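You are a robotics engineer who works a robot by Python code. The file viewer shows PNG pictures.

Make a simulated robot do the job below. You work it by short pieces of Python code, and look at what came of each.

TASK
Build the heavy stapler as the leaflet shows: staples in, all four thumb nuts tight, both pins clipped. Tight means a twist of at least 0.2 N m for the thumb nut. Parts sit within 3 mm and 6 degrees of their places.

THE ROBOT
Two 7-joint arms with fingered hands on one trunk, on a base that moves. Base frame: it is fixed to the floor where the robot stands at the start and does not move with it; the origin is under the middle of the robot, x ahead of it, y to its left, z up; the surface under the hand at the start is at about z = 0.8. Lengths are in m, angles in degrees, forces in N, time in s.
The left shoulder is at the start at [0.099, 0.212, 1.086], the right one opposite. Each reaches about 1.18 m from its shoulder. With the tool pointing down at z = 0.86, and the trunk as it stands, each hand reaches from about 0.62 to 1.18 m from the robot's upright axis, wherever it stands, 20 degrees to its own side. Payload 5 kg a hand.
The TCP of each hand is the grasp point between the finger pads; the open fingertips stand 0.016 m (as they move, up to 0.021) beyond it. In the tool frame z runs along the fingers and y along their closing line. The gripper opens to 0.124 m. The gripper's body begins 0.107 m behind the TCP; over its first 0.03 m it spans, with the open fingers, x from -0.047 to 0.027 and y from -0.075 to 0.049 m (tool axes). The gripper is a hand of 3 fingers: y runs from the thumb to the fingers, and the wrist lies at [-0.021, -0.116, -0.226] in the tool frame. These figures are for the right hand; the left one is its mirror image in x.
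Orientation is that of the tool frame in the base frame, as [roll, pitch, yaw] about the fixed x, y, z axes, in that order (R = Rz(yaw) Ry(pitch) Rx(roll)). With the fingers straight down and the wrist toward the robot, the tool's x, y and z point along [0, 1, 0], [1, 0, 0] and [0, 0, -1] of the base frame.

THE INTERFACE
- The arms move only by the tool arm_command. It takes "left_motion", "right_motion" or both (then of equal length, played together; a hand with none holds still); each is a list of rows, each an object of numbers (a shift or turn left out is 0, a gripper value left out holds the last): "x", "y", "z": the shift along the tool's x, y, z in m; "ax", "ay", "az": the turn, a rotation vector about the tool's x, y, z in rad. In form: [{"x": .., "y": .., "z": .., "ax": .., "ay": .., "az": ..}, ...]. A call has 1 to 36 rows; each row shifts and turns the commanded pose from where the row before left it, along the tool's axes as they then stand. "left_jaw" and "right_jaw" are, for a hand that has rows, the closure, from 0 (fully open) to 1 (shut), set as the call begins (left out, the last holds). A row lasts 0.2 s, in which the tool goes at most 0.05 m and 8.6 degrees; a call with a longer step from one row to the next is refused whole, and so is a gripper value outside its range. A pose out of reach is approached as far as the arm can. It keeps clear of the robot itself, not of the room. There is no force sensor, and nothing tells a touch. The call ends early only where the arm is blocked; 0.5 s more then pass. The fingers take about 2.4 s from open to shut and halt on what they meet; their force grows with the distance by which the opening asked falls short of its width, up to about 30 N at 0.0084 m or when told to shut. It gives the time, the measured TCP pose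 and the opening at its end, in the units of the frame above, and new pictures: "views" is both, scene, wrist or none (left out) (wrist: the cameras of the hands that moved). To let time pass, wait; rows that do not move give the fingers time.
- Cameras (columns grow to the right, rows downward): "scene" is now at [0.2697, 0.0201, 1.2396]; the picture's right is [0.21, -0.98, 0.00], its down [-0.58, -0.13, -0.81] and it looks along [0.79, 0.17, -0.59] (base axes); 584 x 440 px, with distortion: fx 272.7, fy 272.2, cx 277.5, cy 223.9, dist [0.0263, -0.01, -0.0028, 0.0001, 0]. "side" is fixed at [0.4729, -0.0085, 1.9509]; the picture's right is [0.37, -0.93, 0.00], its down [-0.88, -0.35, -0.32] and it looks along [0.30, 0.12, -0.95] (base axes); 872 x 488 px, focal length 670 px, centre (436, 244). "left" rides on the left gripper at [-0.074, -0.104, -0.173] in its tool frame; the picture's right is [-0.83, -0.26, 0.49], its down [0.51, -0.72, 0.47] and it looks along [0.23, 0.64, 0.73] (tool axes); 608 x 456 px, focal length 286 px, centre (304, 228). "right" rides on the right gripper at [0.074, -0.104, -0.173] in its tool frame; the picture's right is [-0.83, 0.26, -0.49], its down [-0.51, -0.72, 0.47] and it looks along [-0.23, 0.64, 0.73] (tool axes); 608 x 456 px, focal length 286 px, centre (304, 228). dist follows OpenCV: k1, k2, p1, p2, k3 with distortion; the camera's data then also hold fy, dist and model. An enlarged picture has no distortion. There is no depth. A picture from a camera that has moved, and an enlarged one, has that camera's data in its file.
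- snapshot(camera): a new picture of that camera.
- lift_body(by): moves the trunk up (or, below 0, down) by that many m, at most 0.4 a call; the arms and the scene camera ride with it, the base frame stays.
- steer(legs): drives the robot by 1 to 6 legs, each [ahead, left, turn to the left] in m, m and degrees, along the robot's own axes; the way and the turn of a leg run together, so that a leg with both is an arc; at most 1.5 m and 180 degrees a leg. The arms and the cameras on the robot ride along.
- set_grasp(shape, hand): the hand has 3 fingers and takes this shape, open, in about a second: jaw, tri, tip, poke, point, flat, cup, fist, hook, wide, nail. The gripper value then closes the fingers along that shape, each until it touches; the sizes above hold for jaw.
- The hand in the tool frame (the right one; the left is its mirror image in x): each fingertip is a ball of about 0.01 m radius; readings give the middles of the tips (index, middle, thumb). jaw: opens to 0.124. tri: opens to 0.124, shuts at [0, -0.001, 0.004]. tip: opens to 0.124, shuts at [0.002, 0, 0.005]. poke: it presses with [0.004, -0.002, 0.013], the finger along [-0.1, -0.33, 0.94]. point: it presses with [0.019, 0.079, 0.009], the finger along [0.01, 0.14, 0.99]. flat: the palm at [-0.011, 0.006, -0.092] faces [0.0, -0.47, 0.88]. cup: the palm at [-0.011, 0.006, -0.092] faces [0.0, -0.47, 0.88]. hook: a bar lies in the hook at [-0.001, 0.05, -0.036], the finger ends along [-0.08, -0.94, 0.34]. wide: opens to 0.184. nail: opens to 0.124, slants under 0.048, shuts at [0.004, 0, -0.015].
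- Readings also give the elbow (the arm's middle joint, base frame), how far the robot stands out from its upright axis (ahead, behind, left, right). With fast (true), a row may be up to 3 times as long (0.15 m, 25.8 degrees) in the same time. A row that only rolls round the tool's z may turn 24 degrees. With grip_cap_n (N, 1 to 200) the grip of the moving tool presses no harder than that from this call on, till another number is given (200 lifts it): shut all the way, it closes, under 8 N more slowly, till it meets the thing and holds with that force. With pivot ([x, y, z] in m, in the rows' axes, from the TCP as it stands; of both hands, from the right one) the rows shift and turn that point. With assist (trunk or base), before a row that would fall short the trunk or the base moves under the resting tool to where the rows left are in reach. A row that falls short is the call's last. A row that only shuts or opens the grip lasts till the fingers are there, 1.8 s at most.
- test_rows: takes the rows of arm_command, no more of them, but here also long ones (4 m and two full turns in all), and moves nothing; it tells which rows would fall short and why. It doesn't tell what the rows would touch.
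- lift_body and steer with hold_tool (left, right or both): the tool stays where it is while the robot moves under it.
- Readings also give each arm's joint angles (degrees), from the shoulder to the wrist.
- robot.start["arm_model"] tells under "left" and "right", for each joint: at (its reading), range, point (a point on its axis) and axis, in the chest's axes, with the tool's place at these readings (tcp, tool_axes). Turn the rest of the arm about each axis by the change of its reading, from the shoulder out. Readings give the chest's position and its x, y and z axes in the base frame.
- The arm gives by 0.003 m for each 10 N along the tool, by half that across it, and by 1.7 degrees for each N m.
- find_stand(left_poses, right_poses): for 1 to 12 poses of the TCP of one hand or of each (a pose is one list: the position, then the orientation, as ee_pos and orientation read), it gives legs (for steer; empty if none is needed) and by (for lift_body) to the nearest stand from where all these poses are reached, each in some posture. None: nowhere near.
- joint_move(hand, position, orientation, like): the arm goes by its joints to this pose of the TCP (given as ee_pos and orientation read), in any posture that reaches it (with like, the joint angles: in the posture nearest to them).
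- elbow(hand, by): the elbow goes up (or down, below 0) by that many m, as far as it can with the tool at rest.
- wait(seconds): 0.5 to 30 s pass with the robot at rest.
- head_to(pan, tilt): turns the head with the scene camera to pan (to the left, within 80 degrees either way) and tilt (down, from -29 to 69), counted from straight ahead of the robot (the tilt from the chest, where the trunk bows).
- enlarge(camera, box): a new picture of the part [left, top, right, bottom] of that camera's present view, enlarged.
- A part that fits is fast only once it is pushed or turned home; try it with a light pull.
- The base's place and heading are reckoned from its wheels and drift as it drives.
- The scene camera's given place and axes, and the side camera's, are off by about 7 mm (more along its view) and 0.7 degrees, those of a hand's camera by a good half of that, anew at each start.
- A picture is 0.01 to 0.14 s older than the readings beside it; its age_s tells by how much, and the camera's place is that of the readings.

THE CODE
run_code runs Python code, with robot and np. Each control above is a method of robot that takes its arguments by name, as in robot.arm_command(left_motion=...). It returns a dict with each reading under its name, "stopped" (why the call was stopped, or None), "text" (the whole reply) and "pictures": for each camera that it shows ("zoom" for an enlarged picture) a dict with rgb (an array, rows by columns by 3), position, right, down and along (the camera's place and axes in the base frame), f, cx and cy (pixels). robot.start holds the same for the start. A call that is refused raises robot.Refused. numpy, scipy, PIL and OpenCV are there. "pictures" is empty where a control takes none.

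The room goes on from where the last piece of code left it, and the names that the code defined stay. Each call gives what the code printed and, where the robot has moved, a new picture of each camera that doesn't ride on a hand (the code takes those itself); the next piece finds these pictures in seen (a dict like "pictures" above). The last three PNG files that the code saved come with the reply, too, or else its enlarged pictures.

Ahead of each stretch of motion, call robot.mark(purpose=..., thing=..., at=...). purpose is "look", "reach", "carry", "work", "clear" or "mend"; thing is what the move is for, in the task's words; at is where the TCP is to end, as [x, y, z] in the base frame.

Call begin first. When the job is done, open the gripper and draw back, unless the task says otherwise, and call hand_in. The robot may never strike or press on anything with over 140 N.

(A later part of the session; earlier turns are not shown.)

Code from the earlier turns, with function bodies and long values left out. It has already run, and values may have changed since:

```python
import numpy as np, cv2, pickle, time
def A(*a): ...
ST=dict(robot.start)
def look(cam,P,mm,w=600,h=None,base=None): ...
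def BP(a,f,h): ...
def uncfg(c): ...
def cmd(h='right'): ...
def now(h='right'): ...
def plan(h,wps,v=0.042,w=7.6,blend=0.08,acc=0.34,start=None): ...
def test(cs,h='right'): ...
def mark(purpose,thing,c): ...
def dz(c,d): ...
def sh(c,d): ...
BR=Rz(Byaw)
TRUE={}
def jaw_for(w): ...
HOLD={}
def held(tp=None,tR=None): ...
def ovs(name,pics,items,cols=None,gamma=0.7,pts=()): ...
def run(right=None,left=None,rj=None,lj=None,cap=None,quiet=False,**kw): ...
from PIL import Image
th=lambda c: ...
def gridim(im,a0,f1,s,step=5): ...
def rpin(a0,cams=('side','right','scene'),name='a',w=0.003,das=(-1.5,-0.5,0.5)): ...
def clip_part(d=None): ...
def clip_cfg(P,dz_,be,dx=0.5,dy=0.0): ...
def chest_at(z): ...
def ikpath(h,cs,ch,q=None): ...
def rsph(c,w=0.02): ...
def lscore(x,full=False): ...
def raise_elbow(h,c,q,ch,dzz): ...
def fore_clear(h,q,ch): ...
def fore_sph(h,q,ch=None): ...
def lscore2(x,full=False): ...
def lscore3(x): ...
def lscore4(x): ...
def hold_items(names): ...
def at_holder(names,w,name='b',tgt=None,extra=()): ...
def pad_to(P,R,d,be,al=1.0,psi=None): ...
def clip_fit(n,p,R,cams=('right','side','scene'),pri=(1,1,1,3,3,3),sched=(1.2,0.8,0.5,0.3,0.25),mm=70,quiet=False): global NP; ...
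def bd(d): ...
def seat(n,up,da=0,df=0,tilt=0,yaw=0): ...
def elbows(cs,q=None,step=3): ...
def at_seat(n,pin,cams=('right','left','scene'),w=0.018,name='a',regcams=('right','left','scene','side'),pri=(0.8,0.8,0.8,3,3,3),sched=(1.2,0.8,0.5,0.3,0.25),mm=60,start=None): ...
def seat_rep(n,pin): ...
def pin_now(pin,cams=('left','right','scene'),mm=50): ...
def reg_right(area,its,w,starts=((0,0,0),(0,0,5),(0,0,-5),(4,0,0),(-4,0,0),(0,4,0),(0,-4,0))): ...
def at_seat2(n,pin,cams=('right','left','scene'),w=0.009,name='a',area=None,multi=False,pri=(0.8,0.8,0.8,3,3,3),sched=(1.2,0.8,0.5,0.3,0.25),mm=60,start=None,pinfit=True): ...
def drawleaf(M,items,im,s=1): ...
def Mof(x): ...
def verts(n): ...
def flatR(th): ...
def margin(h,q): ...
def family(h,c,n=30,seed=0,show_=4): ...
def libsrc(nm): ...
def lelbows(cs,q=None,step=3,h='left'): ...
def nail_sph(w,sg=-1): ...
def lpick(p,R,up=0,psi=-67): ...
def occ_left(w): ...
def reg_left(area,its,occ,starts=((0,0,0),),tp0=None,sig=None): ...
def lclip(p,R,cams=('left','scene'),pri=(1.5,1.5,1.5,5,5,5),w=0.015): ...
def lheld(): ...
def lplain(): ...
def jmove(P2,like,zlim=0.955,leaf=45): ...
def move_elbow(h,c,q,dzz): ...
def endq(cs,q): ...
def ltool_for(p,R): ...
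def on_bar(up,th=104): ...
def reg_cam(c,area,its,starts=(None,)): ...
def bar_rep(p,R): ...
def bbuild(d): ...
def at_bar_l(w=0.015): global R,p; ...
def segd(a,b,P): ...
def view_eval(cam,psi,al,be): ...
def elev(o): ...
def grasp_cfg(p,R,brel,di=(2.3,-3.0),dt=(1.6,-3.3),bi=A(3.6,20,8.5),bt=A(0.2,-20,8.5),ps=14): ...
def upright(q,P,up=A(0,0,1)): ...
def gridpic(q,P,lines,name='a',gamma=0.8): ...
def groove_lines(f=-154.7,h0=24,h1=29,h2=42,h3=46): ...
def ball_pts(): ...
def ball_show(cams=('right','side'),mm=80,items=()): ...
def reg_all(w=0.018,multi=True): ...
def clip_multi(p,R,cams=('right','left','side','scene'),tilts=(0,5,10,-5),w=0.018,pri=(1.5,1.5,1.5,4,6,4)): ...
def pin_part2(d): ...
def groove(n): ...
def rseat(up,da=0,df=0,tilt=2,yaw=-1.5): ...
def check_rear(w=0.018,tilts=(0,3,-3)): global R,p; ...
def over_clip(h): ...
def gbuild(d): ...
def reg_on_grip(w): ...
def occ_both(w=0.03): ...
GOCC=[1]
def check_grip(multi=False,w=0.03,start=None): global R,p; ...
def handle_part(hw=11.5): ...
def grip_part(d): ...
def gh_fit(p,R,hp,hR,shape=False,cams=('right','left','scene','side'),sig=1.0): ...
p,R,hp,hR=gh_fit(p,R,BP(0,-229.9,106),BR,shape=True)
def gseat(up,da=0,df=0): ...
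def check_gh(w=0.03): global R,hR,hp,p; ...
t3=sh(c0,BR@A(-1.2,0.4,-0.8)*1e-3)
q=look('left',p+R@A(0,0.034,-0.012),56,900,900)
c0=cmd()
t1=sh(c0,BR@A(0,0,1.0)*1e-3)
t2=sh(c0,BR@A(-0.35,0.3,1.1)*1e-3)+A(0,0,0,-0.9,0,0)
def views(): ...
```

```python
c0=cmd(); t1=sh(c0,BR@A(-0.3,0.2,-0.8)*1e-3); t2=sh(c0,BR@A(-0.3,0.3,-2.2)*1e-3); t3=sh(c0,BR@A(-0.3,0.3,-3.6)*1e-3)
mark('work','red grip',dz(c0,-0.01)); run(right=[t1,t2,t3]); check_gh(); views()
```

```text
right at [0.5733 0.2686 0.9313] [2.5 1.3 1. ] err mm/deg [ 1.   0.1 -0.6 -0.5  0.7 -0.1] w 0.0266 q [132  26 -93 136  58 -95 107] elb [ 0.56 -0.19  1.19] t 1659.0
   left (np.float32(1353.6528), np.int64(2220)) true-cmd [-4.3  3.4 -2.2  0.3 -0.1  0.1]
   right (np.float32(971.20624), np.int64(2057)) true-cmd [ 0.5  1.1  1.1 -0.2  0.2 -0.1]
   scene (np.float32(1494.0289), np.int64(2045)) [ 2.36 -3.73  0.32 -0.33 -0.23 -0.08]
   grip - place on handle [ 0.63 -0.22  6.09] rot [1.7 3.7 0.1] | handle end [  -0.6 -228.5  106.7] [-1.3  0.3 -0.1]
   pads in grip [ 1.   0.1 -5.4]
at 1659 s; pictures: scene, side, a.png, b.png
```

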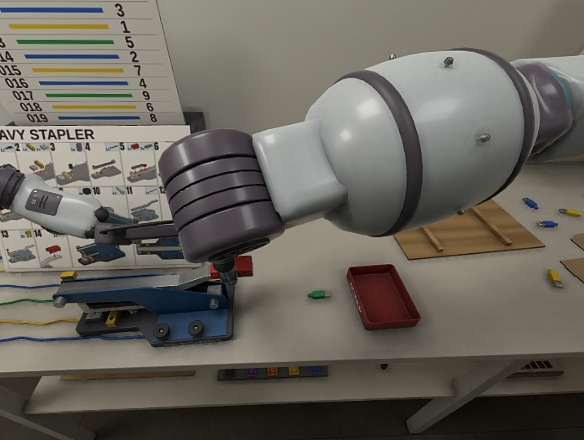

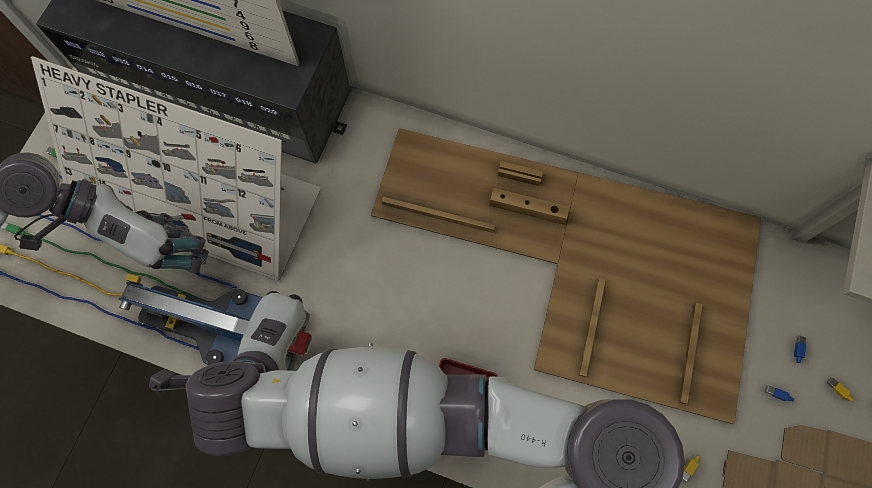

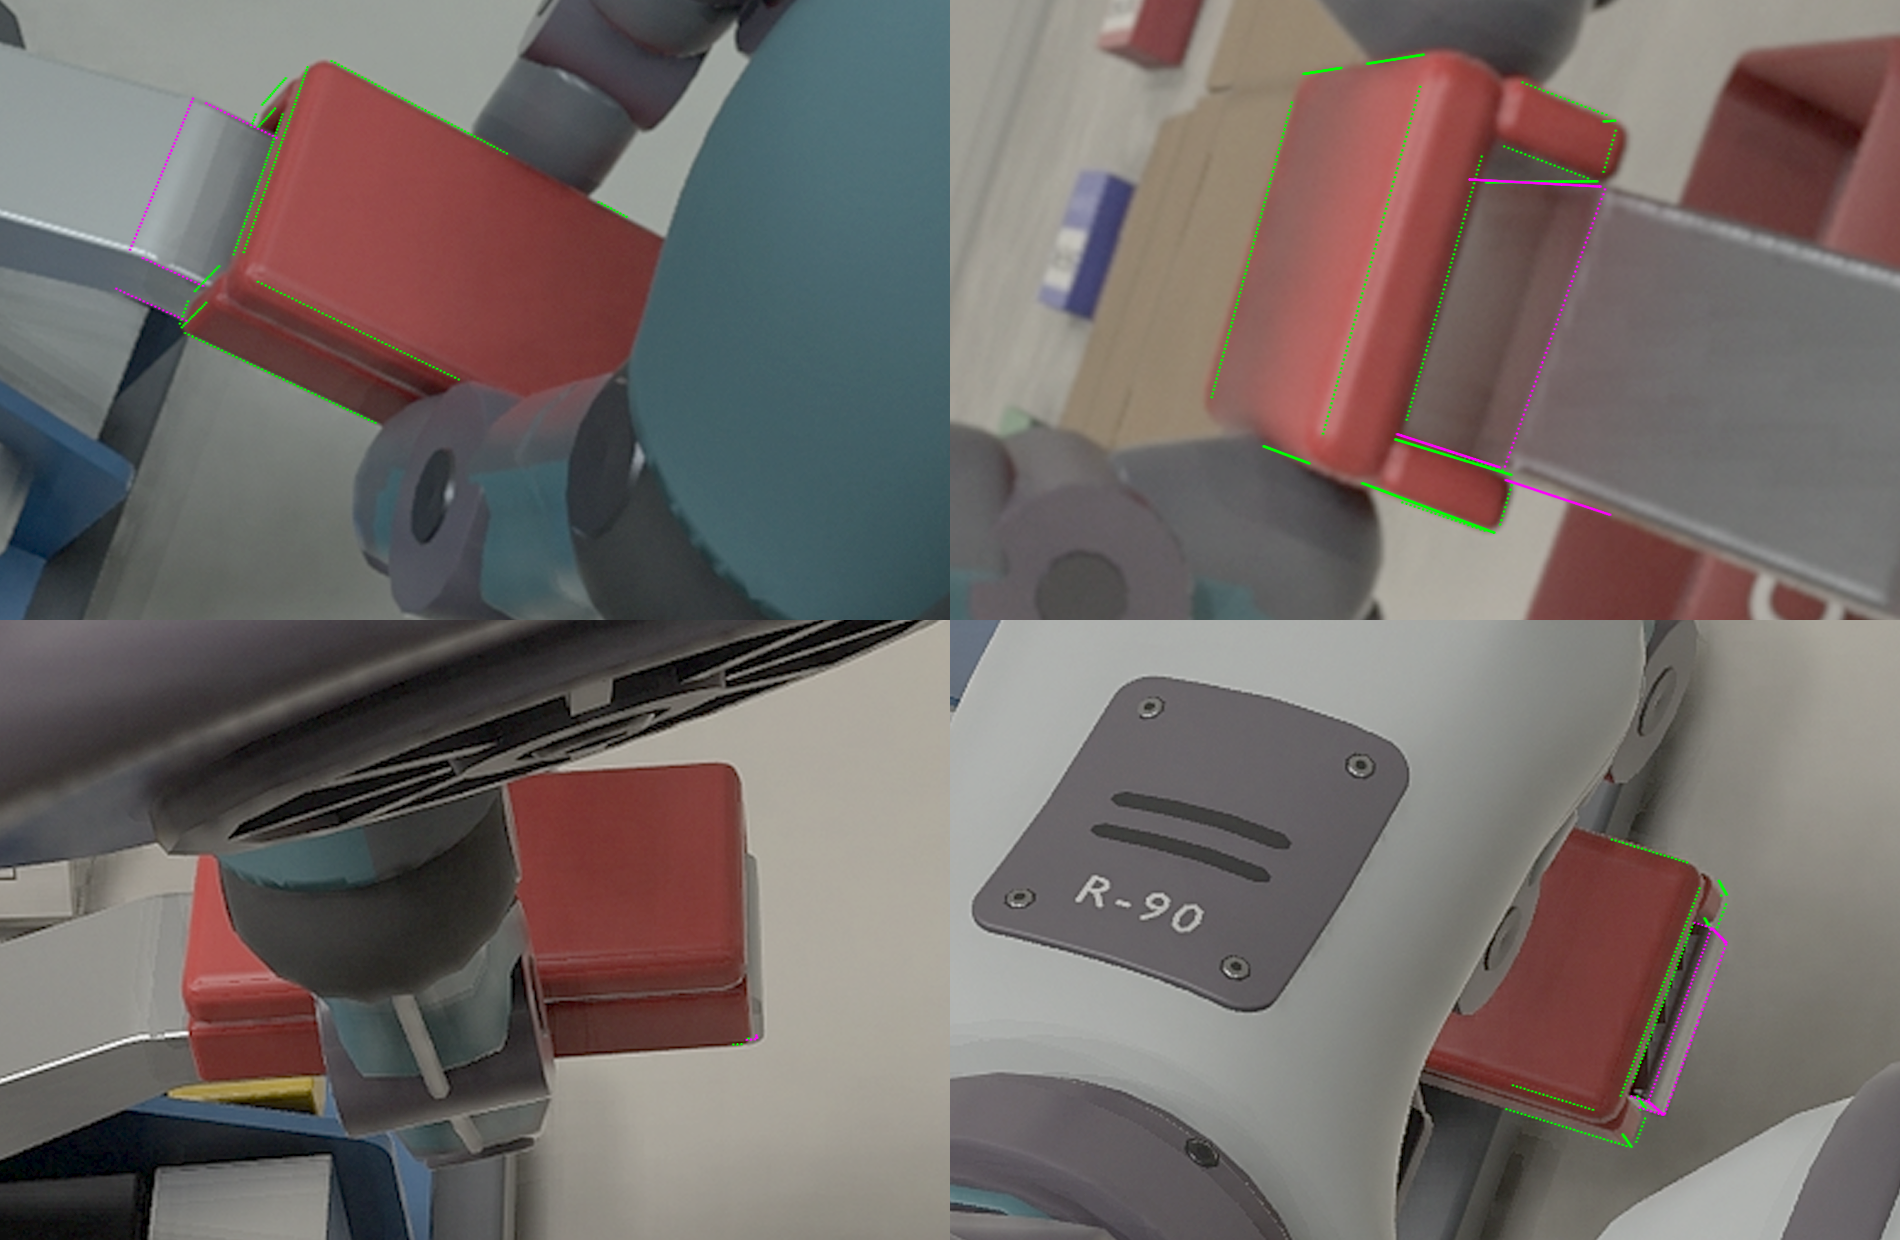

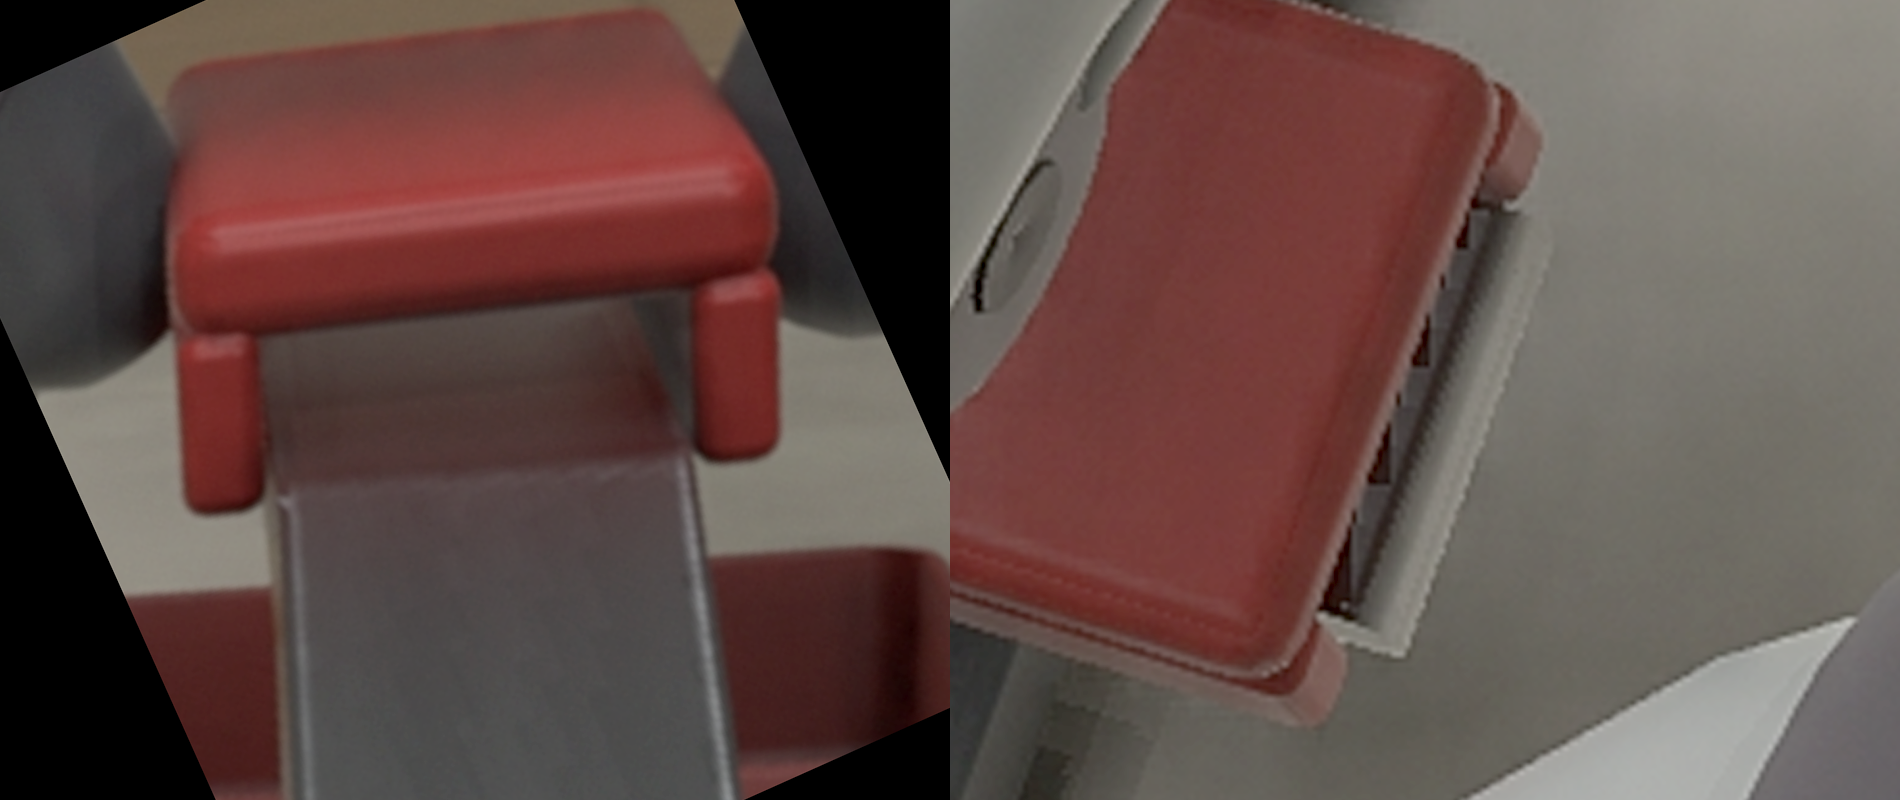

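```python
c0=cmd(); z0=(now()-cmd())[2]; t1=sh(c0,BR@A(0.1,-0.9,-3)*1e-3); t2=sh(c0,BR@A(0.1,-0.9,-7.6)*1e-3)
run(right=plan('right',[t1,t2],v=0.002,blend=0.001)); print('give',((now()-cmd())[2]-z0)*1e3); check_gh(); views()
```

```text
right at [0.5728 0.2686 0.9254] [2.6 1.2 1. ] err mm/deg [ 0.3  1.   1.1 -0.4  0.6 -0.1] w 0.0267 q [131  26 -94 136  58 -95 107] elb [ 0.56 -0.19  1.19] t 1660.1
give 1.698403714770369
   left (np.float32(1394.9956), np.int64(2219)) true-cmd [-4.4  3.5 -2.2  0.2 -0.1  0.1]
   right (np.float32(1012.76337), np.int64(2045)) true-cmd [ 0.5  1.1  1.8 -0.2  0.2 -0.1]
   scene (np.float32(1347.7524), np.int64(1928)) [ 2.51 -3.67  0.54 -0.32 -0.24 -0.07]
Traceback (most recent call last):
  File "code664", line 2, in <module>
    run(right=plan('right',[t1,t2],v=0.002,blend=0.001)); print('give',((now()-cmd())[2]-z0)*1e3); check_gh(); views()
                                                                                                   ~~~~~~~~^^
  File "code658", line 7, in check_gh
    p,R,hp,hR=gh_fit(*held(),hp,hR); tp,tR=TRUE['right']; print('   pads in grip',np.round((tp+tR@PADM-p)@R*1e3,1))
              ~~~~~~^^^^^^^^^^^^^^^
  File "code657", line 19, in gh_fit
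    o,ad=fitshape(build,par,sg,Q,sched=(1.5,1.0,0.6,0.35,0.25),step=0.5,camsig=[(0.3,0.03)]*len(Q),quiet=not shape)
         ~~~~~~~~^^^^^^^^^^^^^^^^^^^^^^^^^^^^^^^^^^^^^^^^^^^^^^^^^^^^^^^^^^^^^^^^^^^^^^^^^^^^^^^^^^^^^^^^^^^^^^^^^^
cv2.error: OpenCV(4.12.0) /io/opencv/modules/imgproc/src/imgwarp.cpp:1703: error: (-215:Assertion failed) !_map1.empty() in function 'remap'
at 1660 s; pictures: scene, side, 14727_zoom.png, 14729_zoom.png, 14731_zoom.png
```

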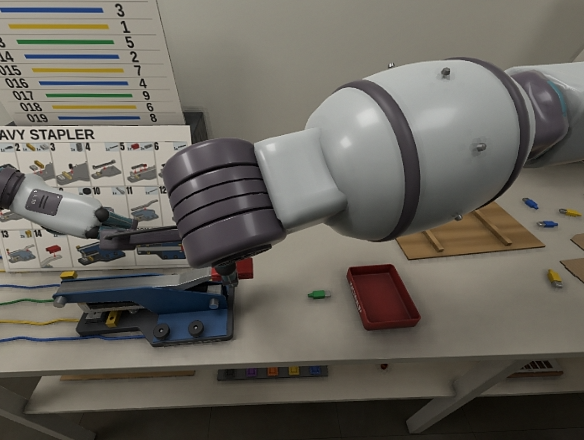

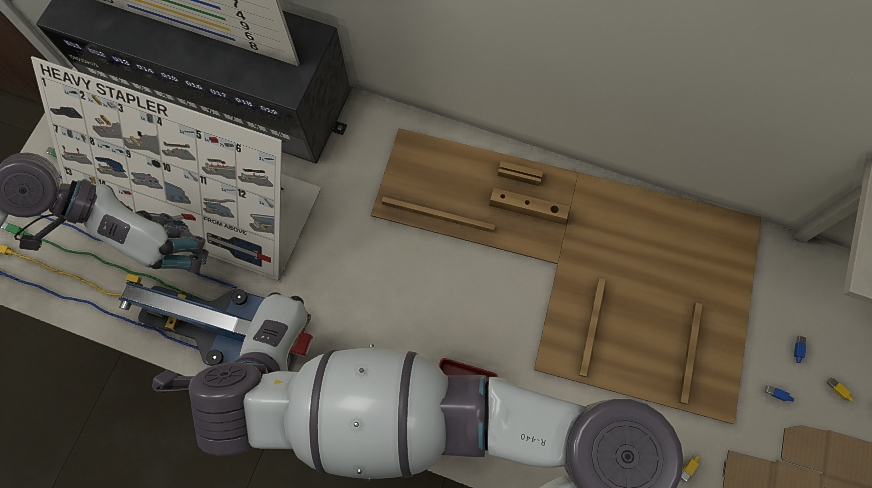

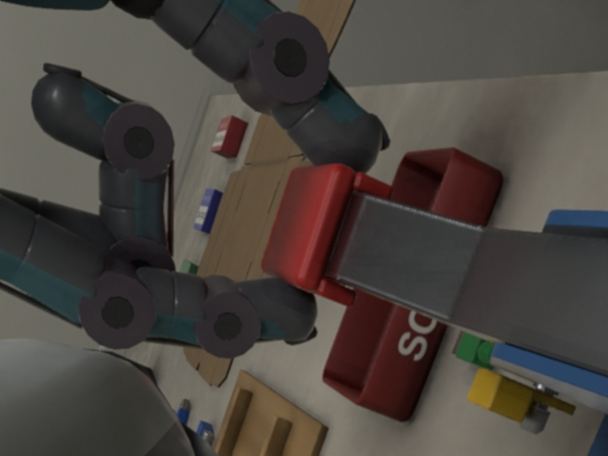

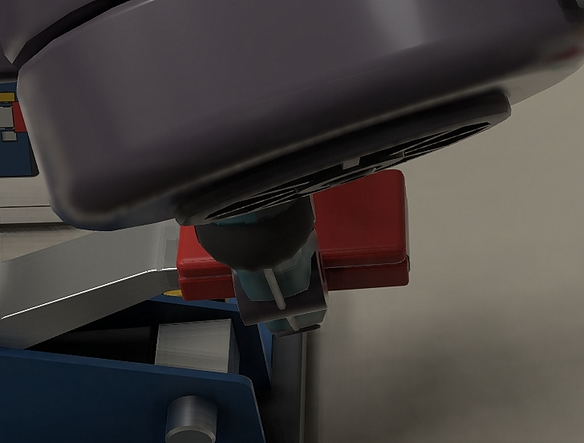

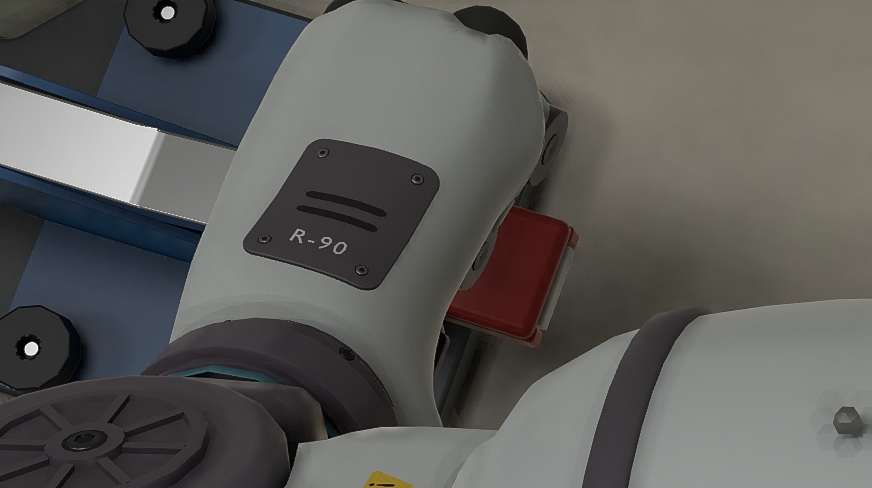

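```python
pgr=held(); c0=cmd(); run(right=[c0],rj=jaw_for(0.044))
GOCC[0]=1; TRUE['right']=uncfg(cmd()); reg_all(0.044,multi=False); GOCC[0]=0
p,R,hp,hR=gh_fit(*pgr,hp,hR,cams=('right','left','side')); HOLD.clear(); views()
```

```text
right at [0.5727 0.2685 0.9249] [2.6 1.3 1. ] err mm/deg [ 0.2  0.9  0.6 -0.4  0.7 -0.1] w 0.0462 q [131  26 -94 136  58 -95 107] elb [ 0.56 -0.19  1.19] t 1661.5
   left (np.float32(1366.6006), np.int64(2218)) true-cmd [-4.3  3.3 -2.3  0.3 -0.1  0.1]
   right (np.float32(925.5971), np.int64(2070)) true-cmd [ 0.5  1.1  1.6 -0.2  0.1 -0.2]
   grip - place on handle [ 0.28 -1.49 -0.56] rot [ 1.4  2.2 -0.1] | handle end [  -0.3 -228.3  106.8] [-1.3  0.1  0.1]
at 1662 s; pictures: scene, side, a.png, b.png
```

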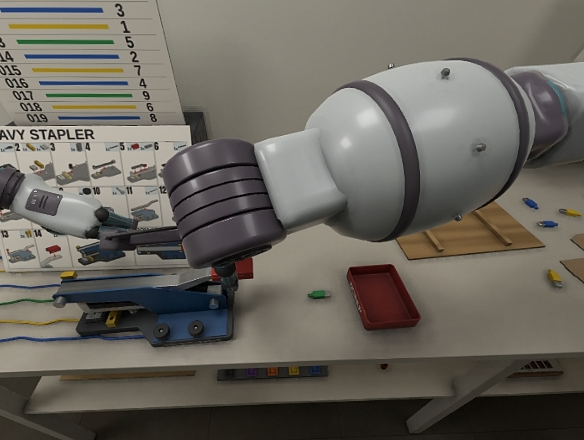

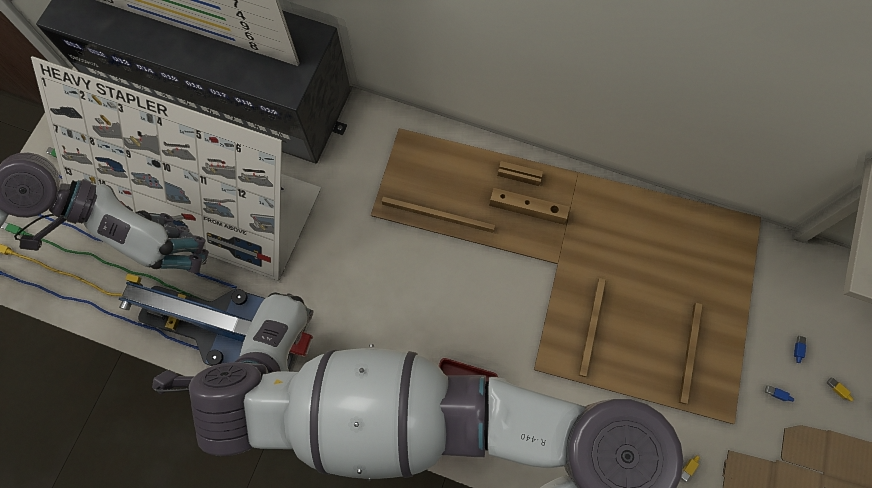

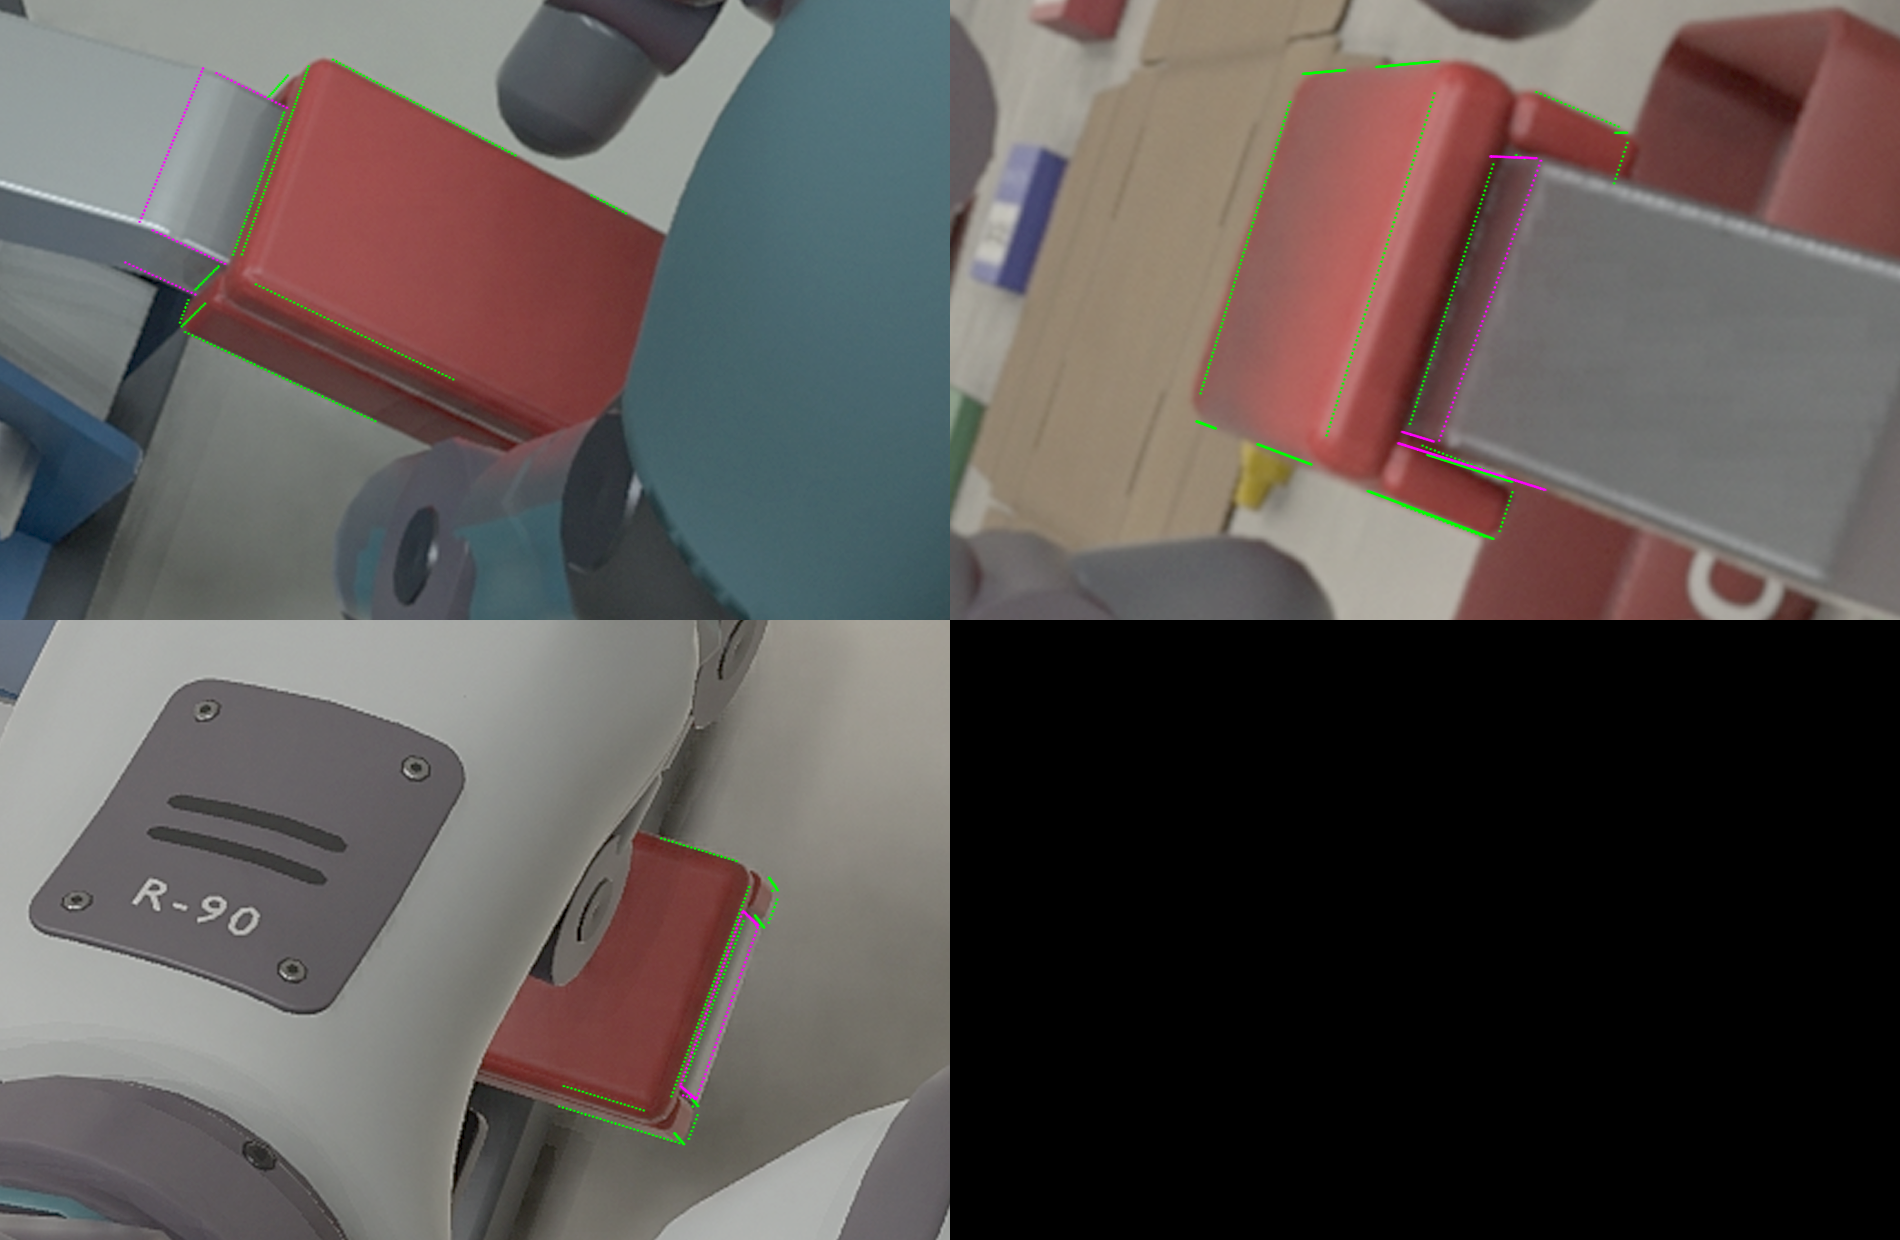

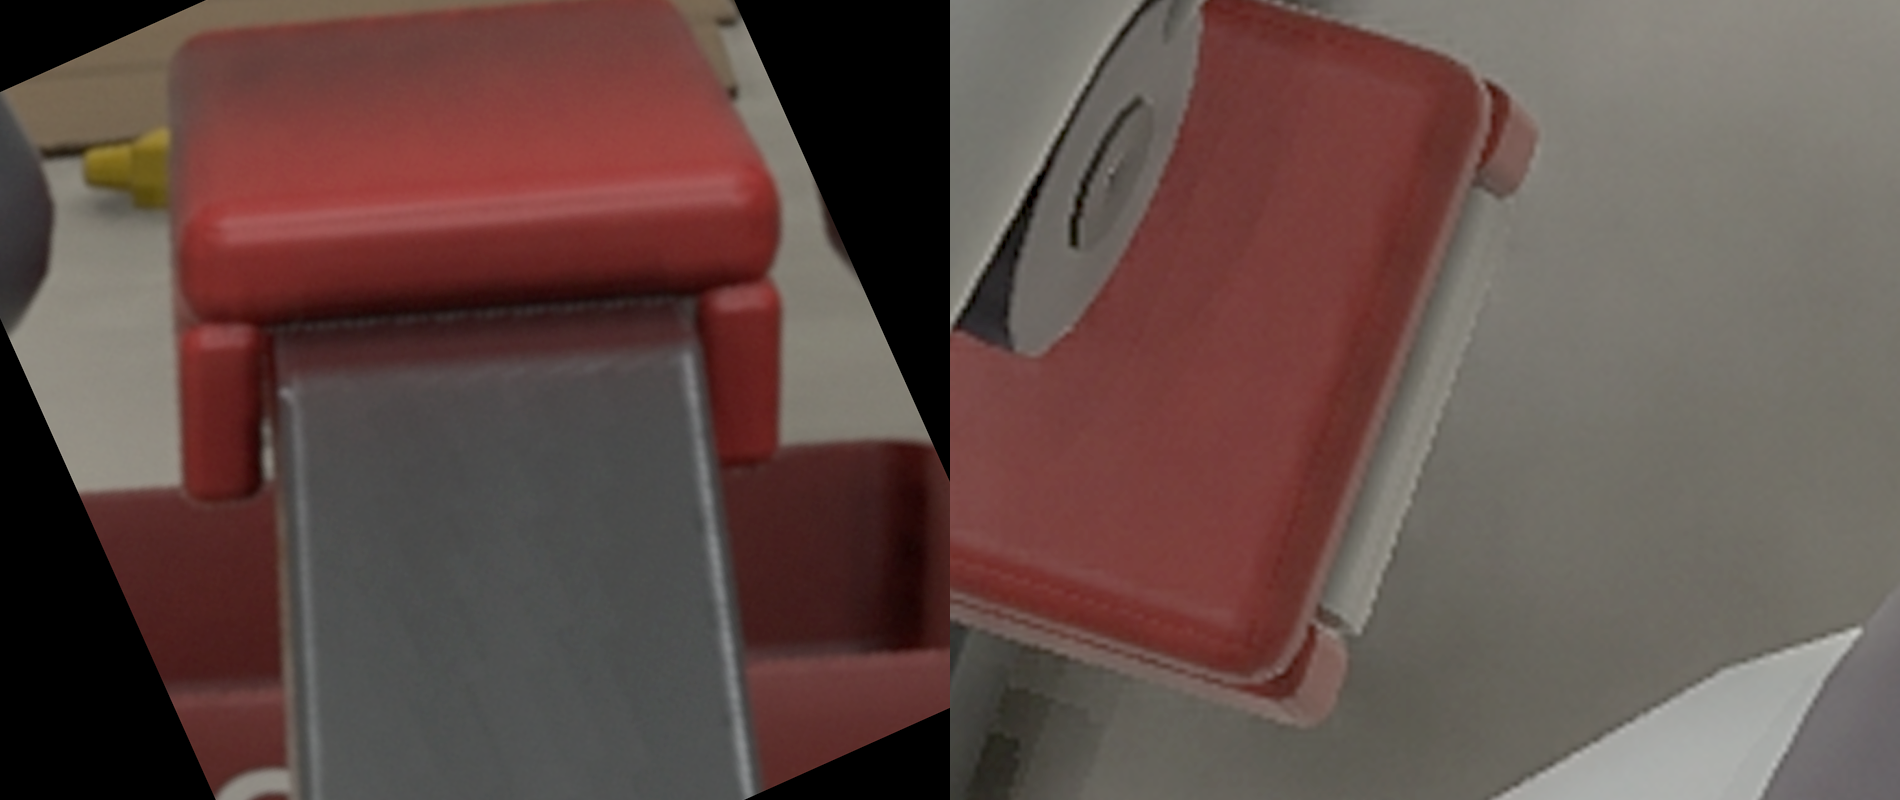

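```python
Pv=p+R@A(0,0.034,-0.012)
def front_view(): return gridpic(look('left',Pv,70,640,700),p,[])
i0=front_view(); c0=cmd(); z0=(now()-cmd())[2]
mark('work','red grip',dz(c0,-0.005)); run(right=[c0],rj=1.0,cap=15); run(right=[dz(c0,-0.002),dz(c0,-0.004),dz(c0,-0.0055)]); print('give',((now()-cmd())[2]-z0)*1e3,ST['right_fingertips'])
i1=front_view(); Image.fromarray(np.hstack([i0,i1])).save('b.png')
```

```text
right at [0.5727 0.2684 0.925 ] [2.6 1.3 1. ] err mm/deg [ 0.2  0.8  0.7 -0.4  0.7 -0.1] w 0.0300 q [131  26 -94 136  58 -95 107] elb [ 0.56 -0.19  1.19] t 1662.8
right at [0.5721 0.269  0.9237] [2.7 1.4 1.2] err mm/deg [-0.4  1.4  4.9 -0.3  0.8  0.1] w 0.0317 q [131  26 -94 136  57 -95 108] elb [ 0.56 -0.19  1.19] t 1663.9
give 4.296867093779522 [[0.0013, 0.0243, 0.004], [-0.0127, -0.0028, -0.0711], [0.0005, -0.0253, 0.0032]]
at 1664 s; pictures: scene, side, b.png
```

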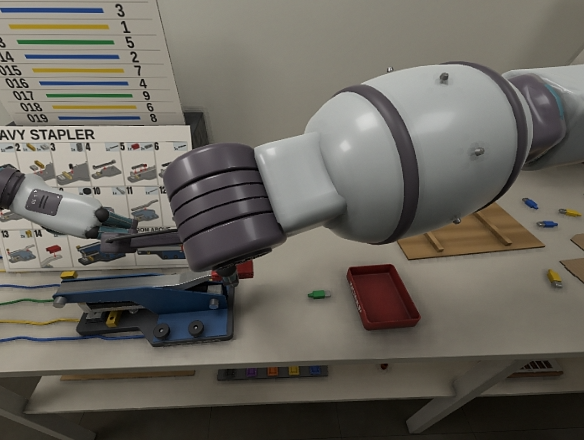

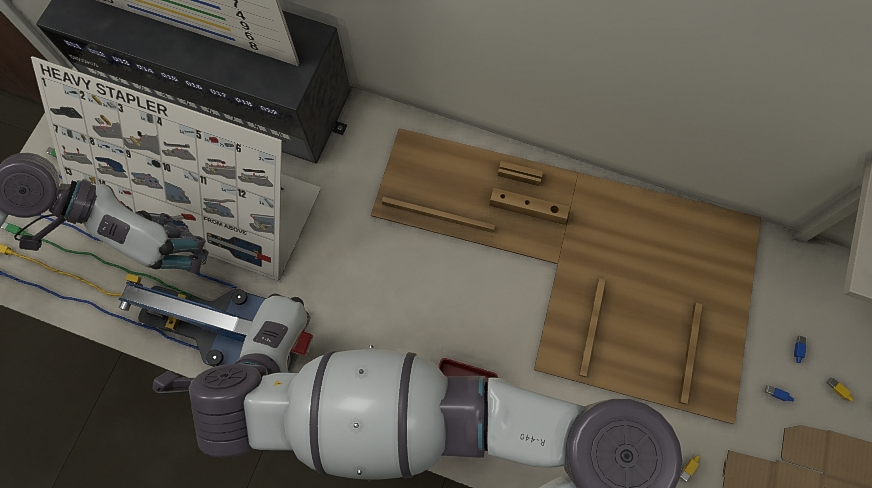

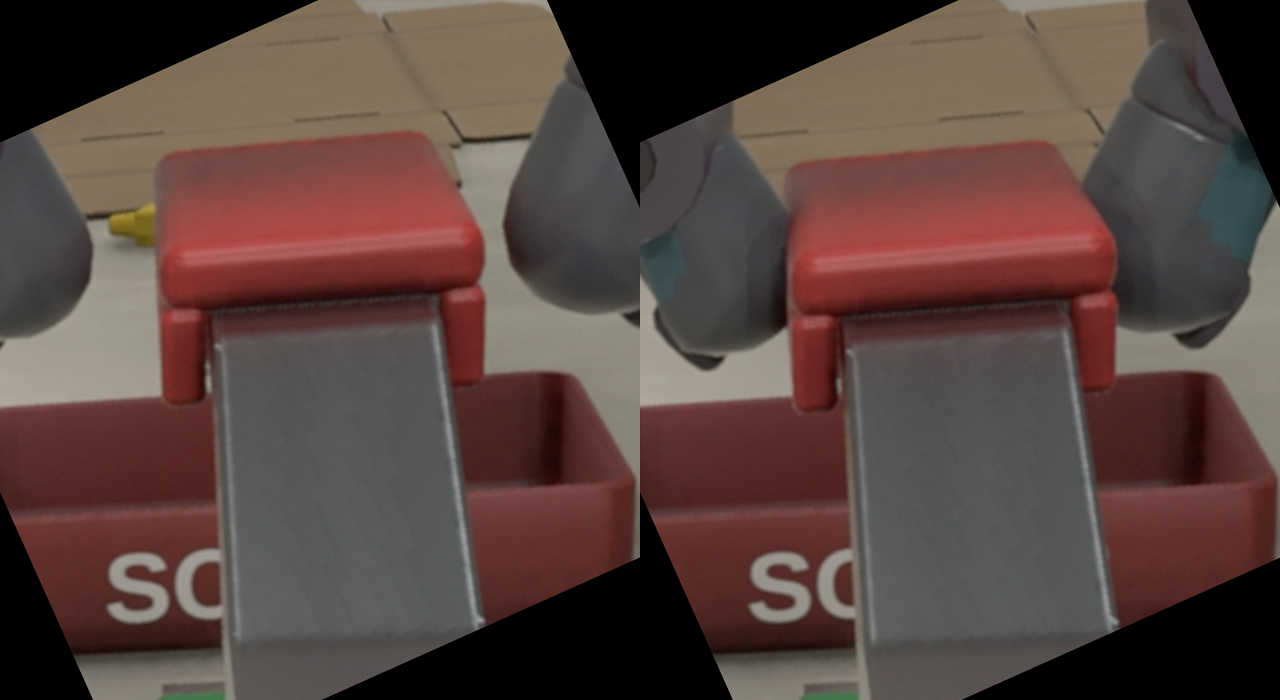

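```python
run(right=[dz(c0,-0.002),dz(c0,0.001),dz(c0,0.0025)]); print('give',((now()-cmd())[2]-z0)*1e3,ST['right_fingertips'])
i2=front_view(); Image.fromarray(np.hstack([i0,i1,i2])).save('b.png')
```

```text
right at [0.5737 0.2667 0.9262] [2.7 1.3 0.9] err mm/deg [ 1.2 -0.9 -0.6 -0.3  0.7 -0.2] w 0.0313 q [131  26 -94 136  58 -95 107] elb [ 0.56 -0.19  1.19] t 1664.9
give -1.1918768397263246 [[0.0019, 0.024, 0.0049], [-0.0127, -0.0028, -0.0711], [0.0005, -0.0253, 0.0032]]
at 1665 s; pictures: scene, side, b.png
```

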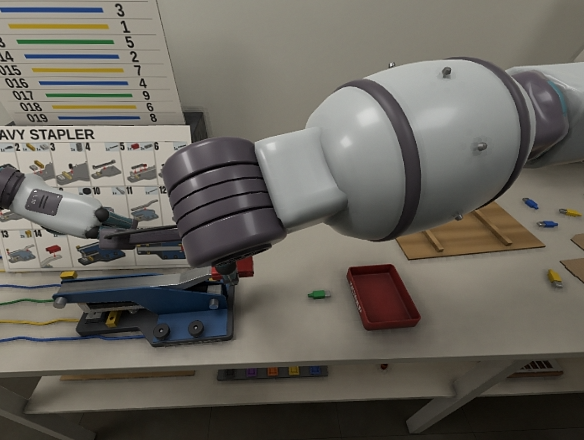

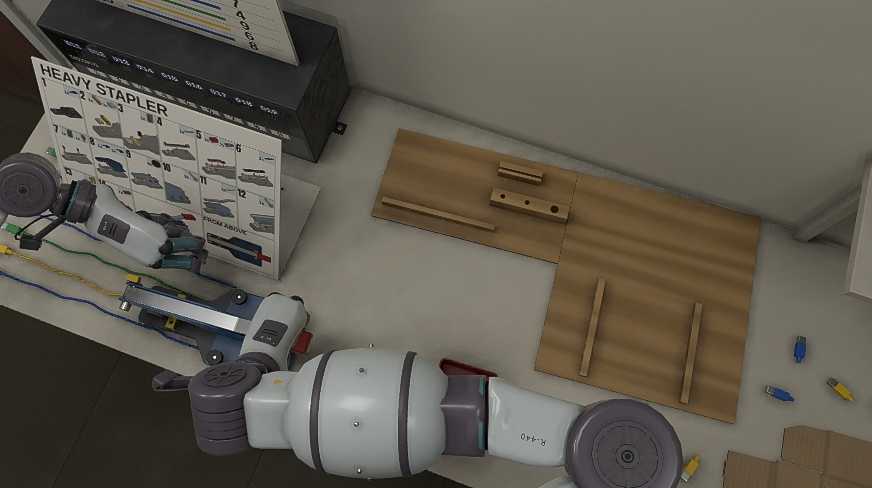

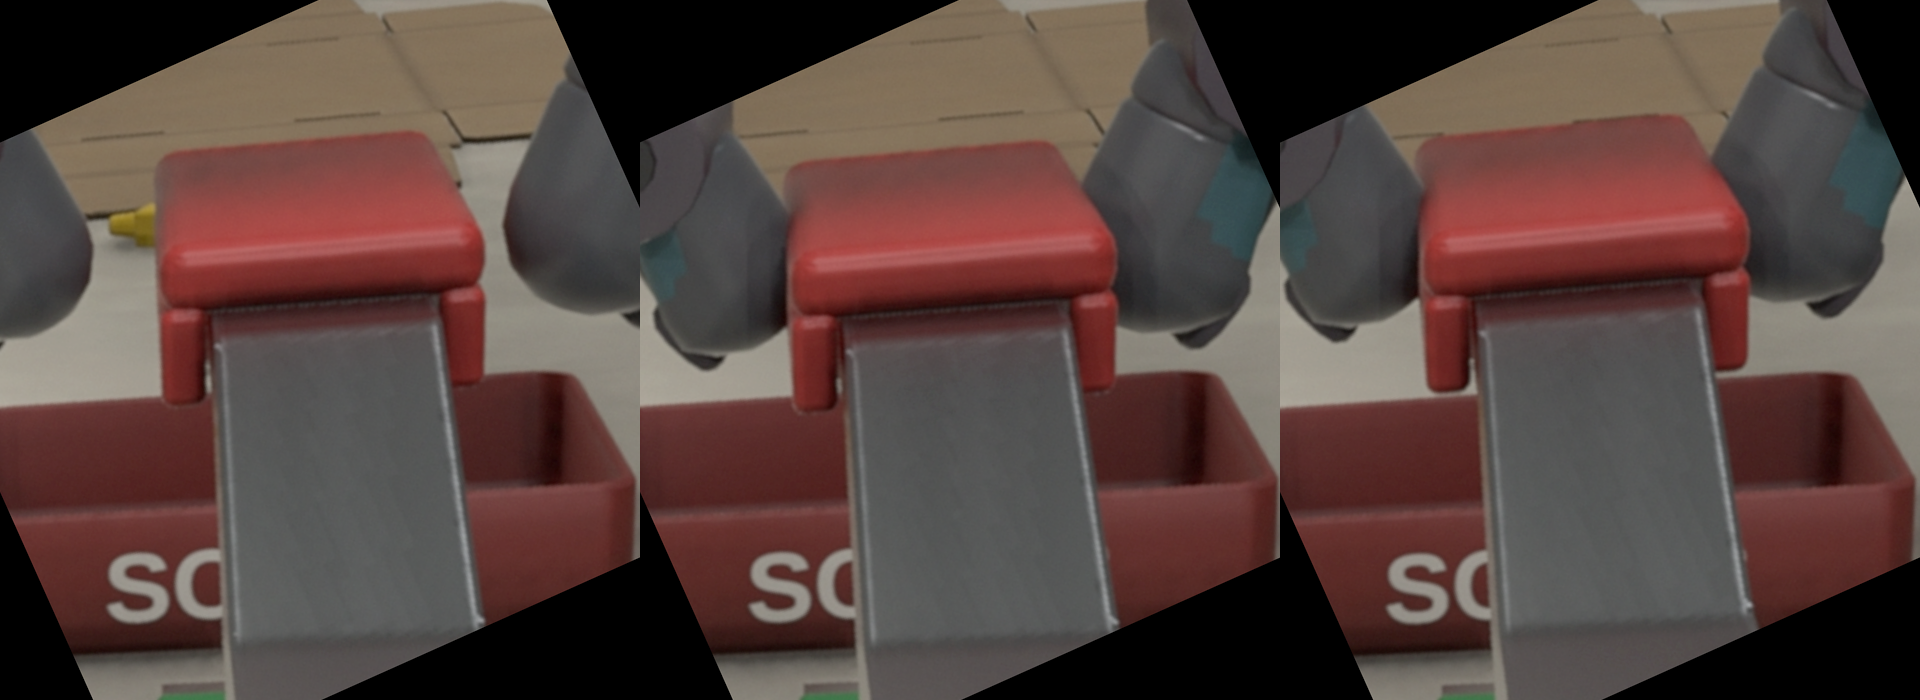

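```python
run(right=[dz(c0,0.001),dz(c0,-0.0003)],quiet=True)
RE=A(0.70,-0.10,1.02,0,0,0); c1=cmd()
cs=plan('right',[dz(c1,0.045),A(0.62,0.13,1.02,2,0,0),RE],v=[0.02,0.042,0.04],blend=[0.03,0.06]); elbows(cs,step=5); r=test(cs); assert 'every row' in r['text']
mark('clear','red grip',RE); run(right=[c1,c1,c1]+cs,rj=jaw_for(0.07),cap=200)
TRUE['right']=uncfg(now()); HOLD.clear(); occ_both(0.07)
ovs('a',[look('scene',BP(0,-60,50),400,1900,900)],[],gamma=0.65)
ovs('b',[look('side',BP(0,-60,50),400,1500,900)],[],gamma=0.65)
```

```text
0 [0.57 0.27 0.93] elb [ 0.57 -0.19  1.19] [131  26 -93 136  59 -95 106] {'table': 0.293, 'tray': 0.256, 'leaflet': 0.341, 'lever': 0.206}
5 [0.61 0.17 1.  ] elb [ 0.5  -0.3   1.22] [137  41 -87 136  67 -92  93] {'table': 0.343, 'tray': 0.312, 'leaflet': 0.388, 'lever': 0.286}
10 [ 0.67 -0.01  1.02] elb [ 0.36 -0.43  1.18] [136  64 -87 132  69 -83  68] {'table': 0.33, 'tray': 0.323, 'leaflet': 0.47, 'lever': 0.377}
14 [ 0.7  -0.1   1.02] elb [ 0.3  -0.46  1.17] [135  72 -87 126  71 -77  56] {'table': 0.337, 'tray': 0.339, 'leaflet': 0.529, 'lever': 0.439}
15 rows: every row is in reach
right fingertips at the last pose, as now bent (base frame): [[0.719, -0.098, 1.021], [0.691, -0.113, 1.096], [0.671, -0.1, 1.021]]
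right at [ 0.6967 -0.0994  1.0218] [-0.2  0.4 -0.2] err mm/deg [-3.3  0.6  1.8 -0.2  0.4 -0.2] w 0.0707 q [131  72 -84 126  70 -78  56] elb [ 0.3  -0.46  1.17] t 1671.2
at 1671 s; pictures: scene, side, a.png, b.png
```

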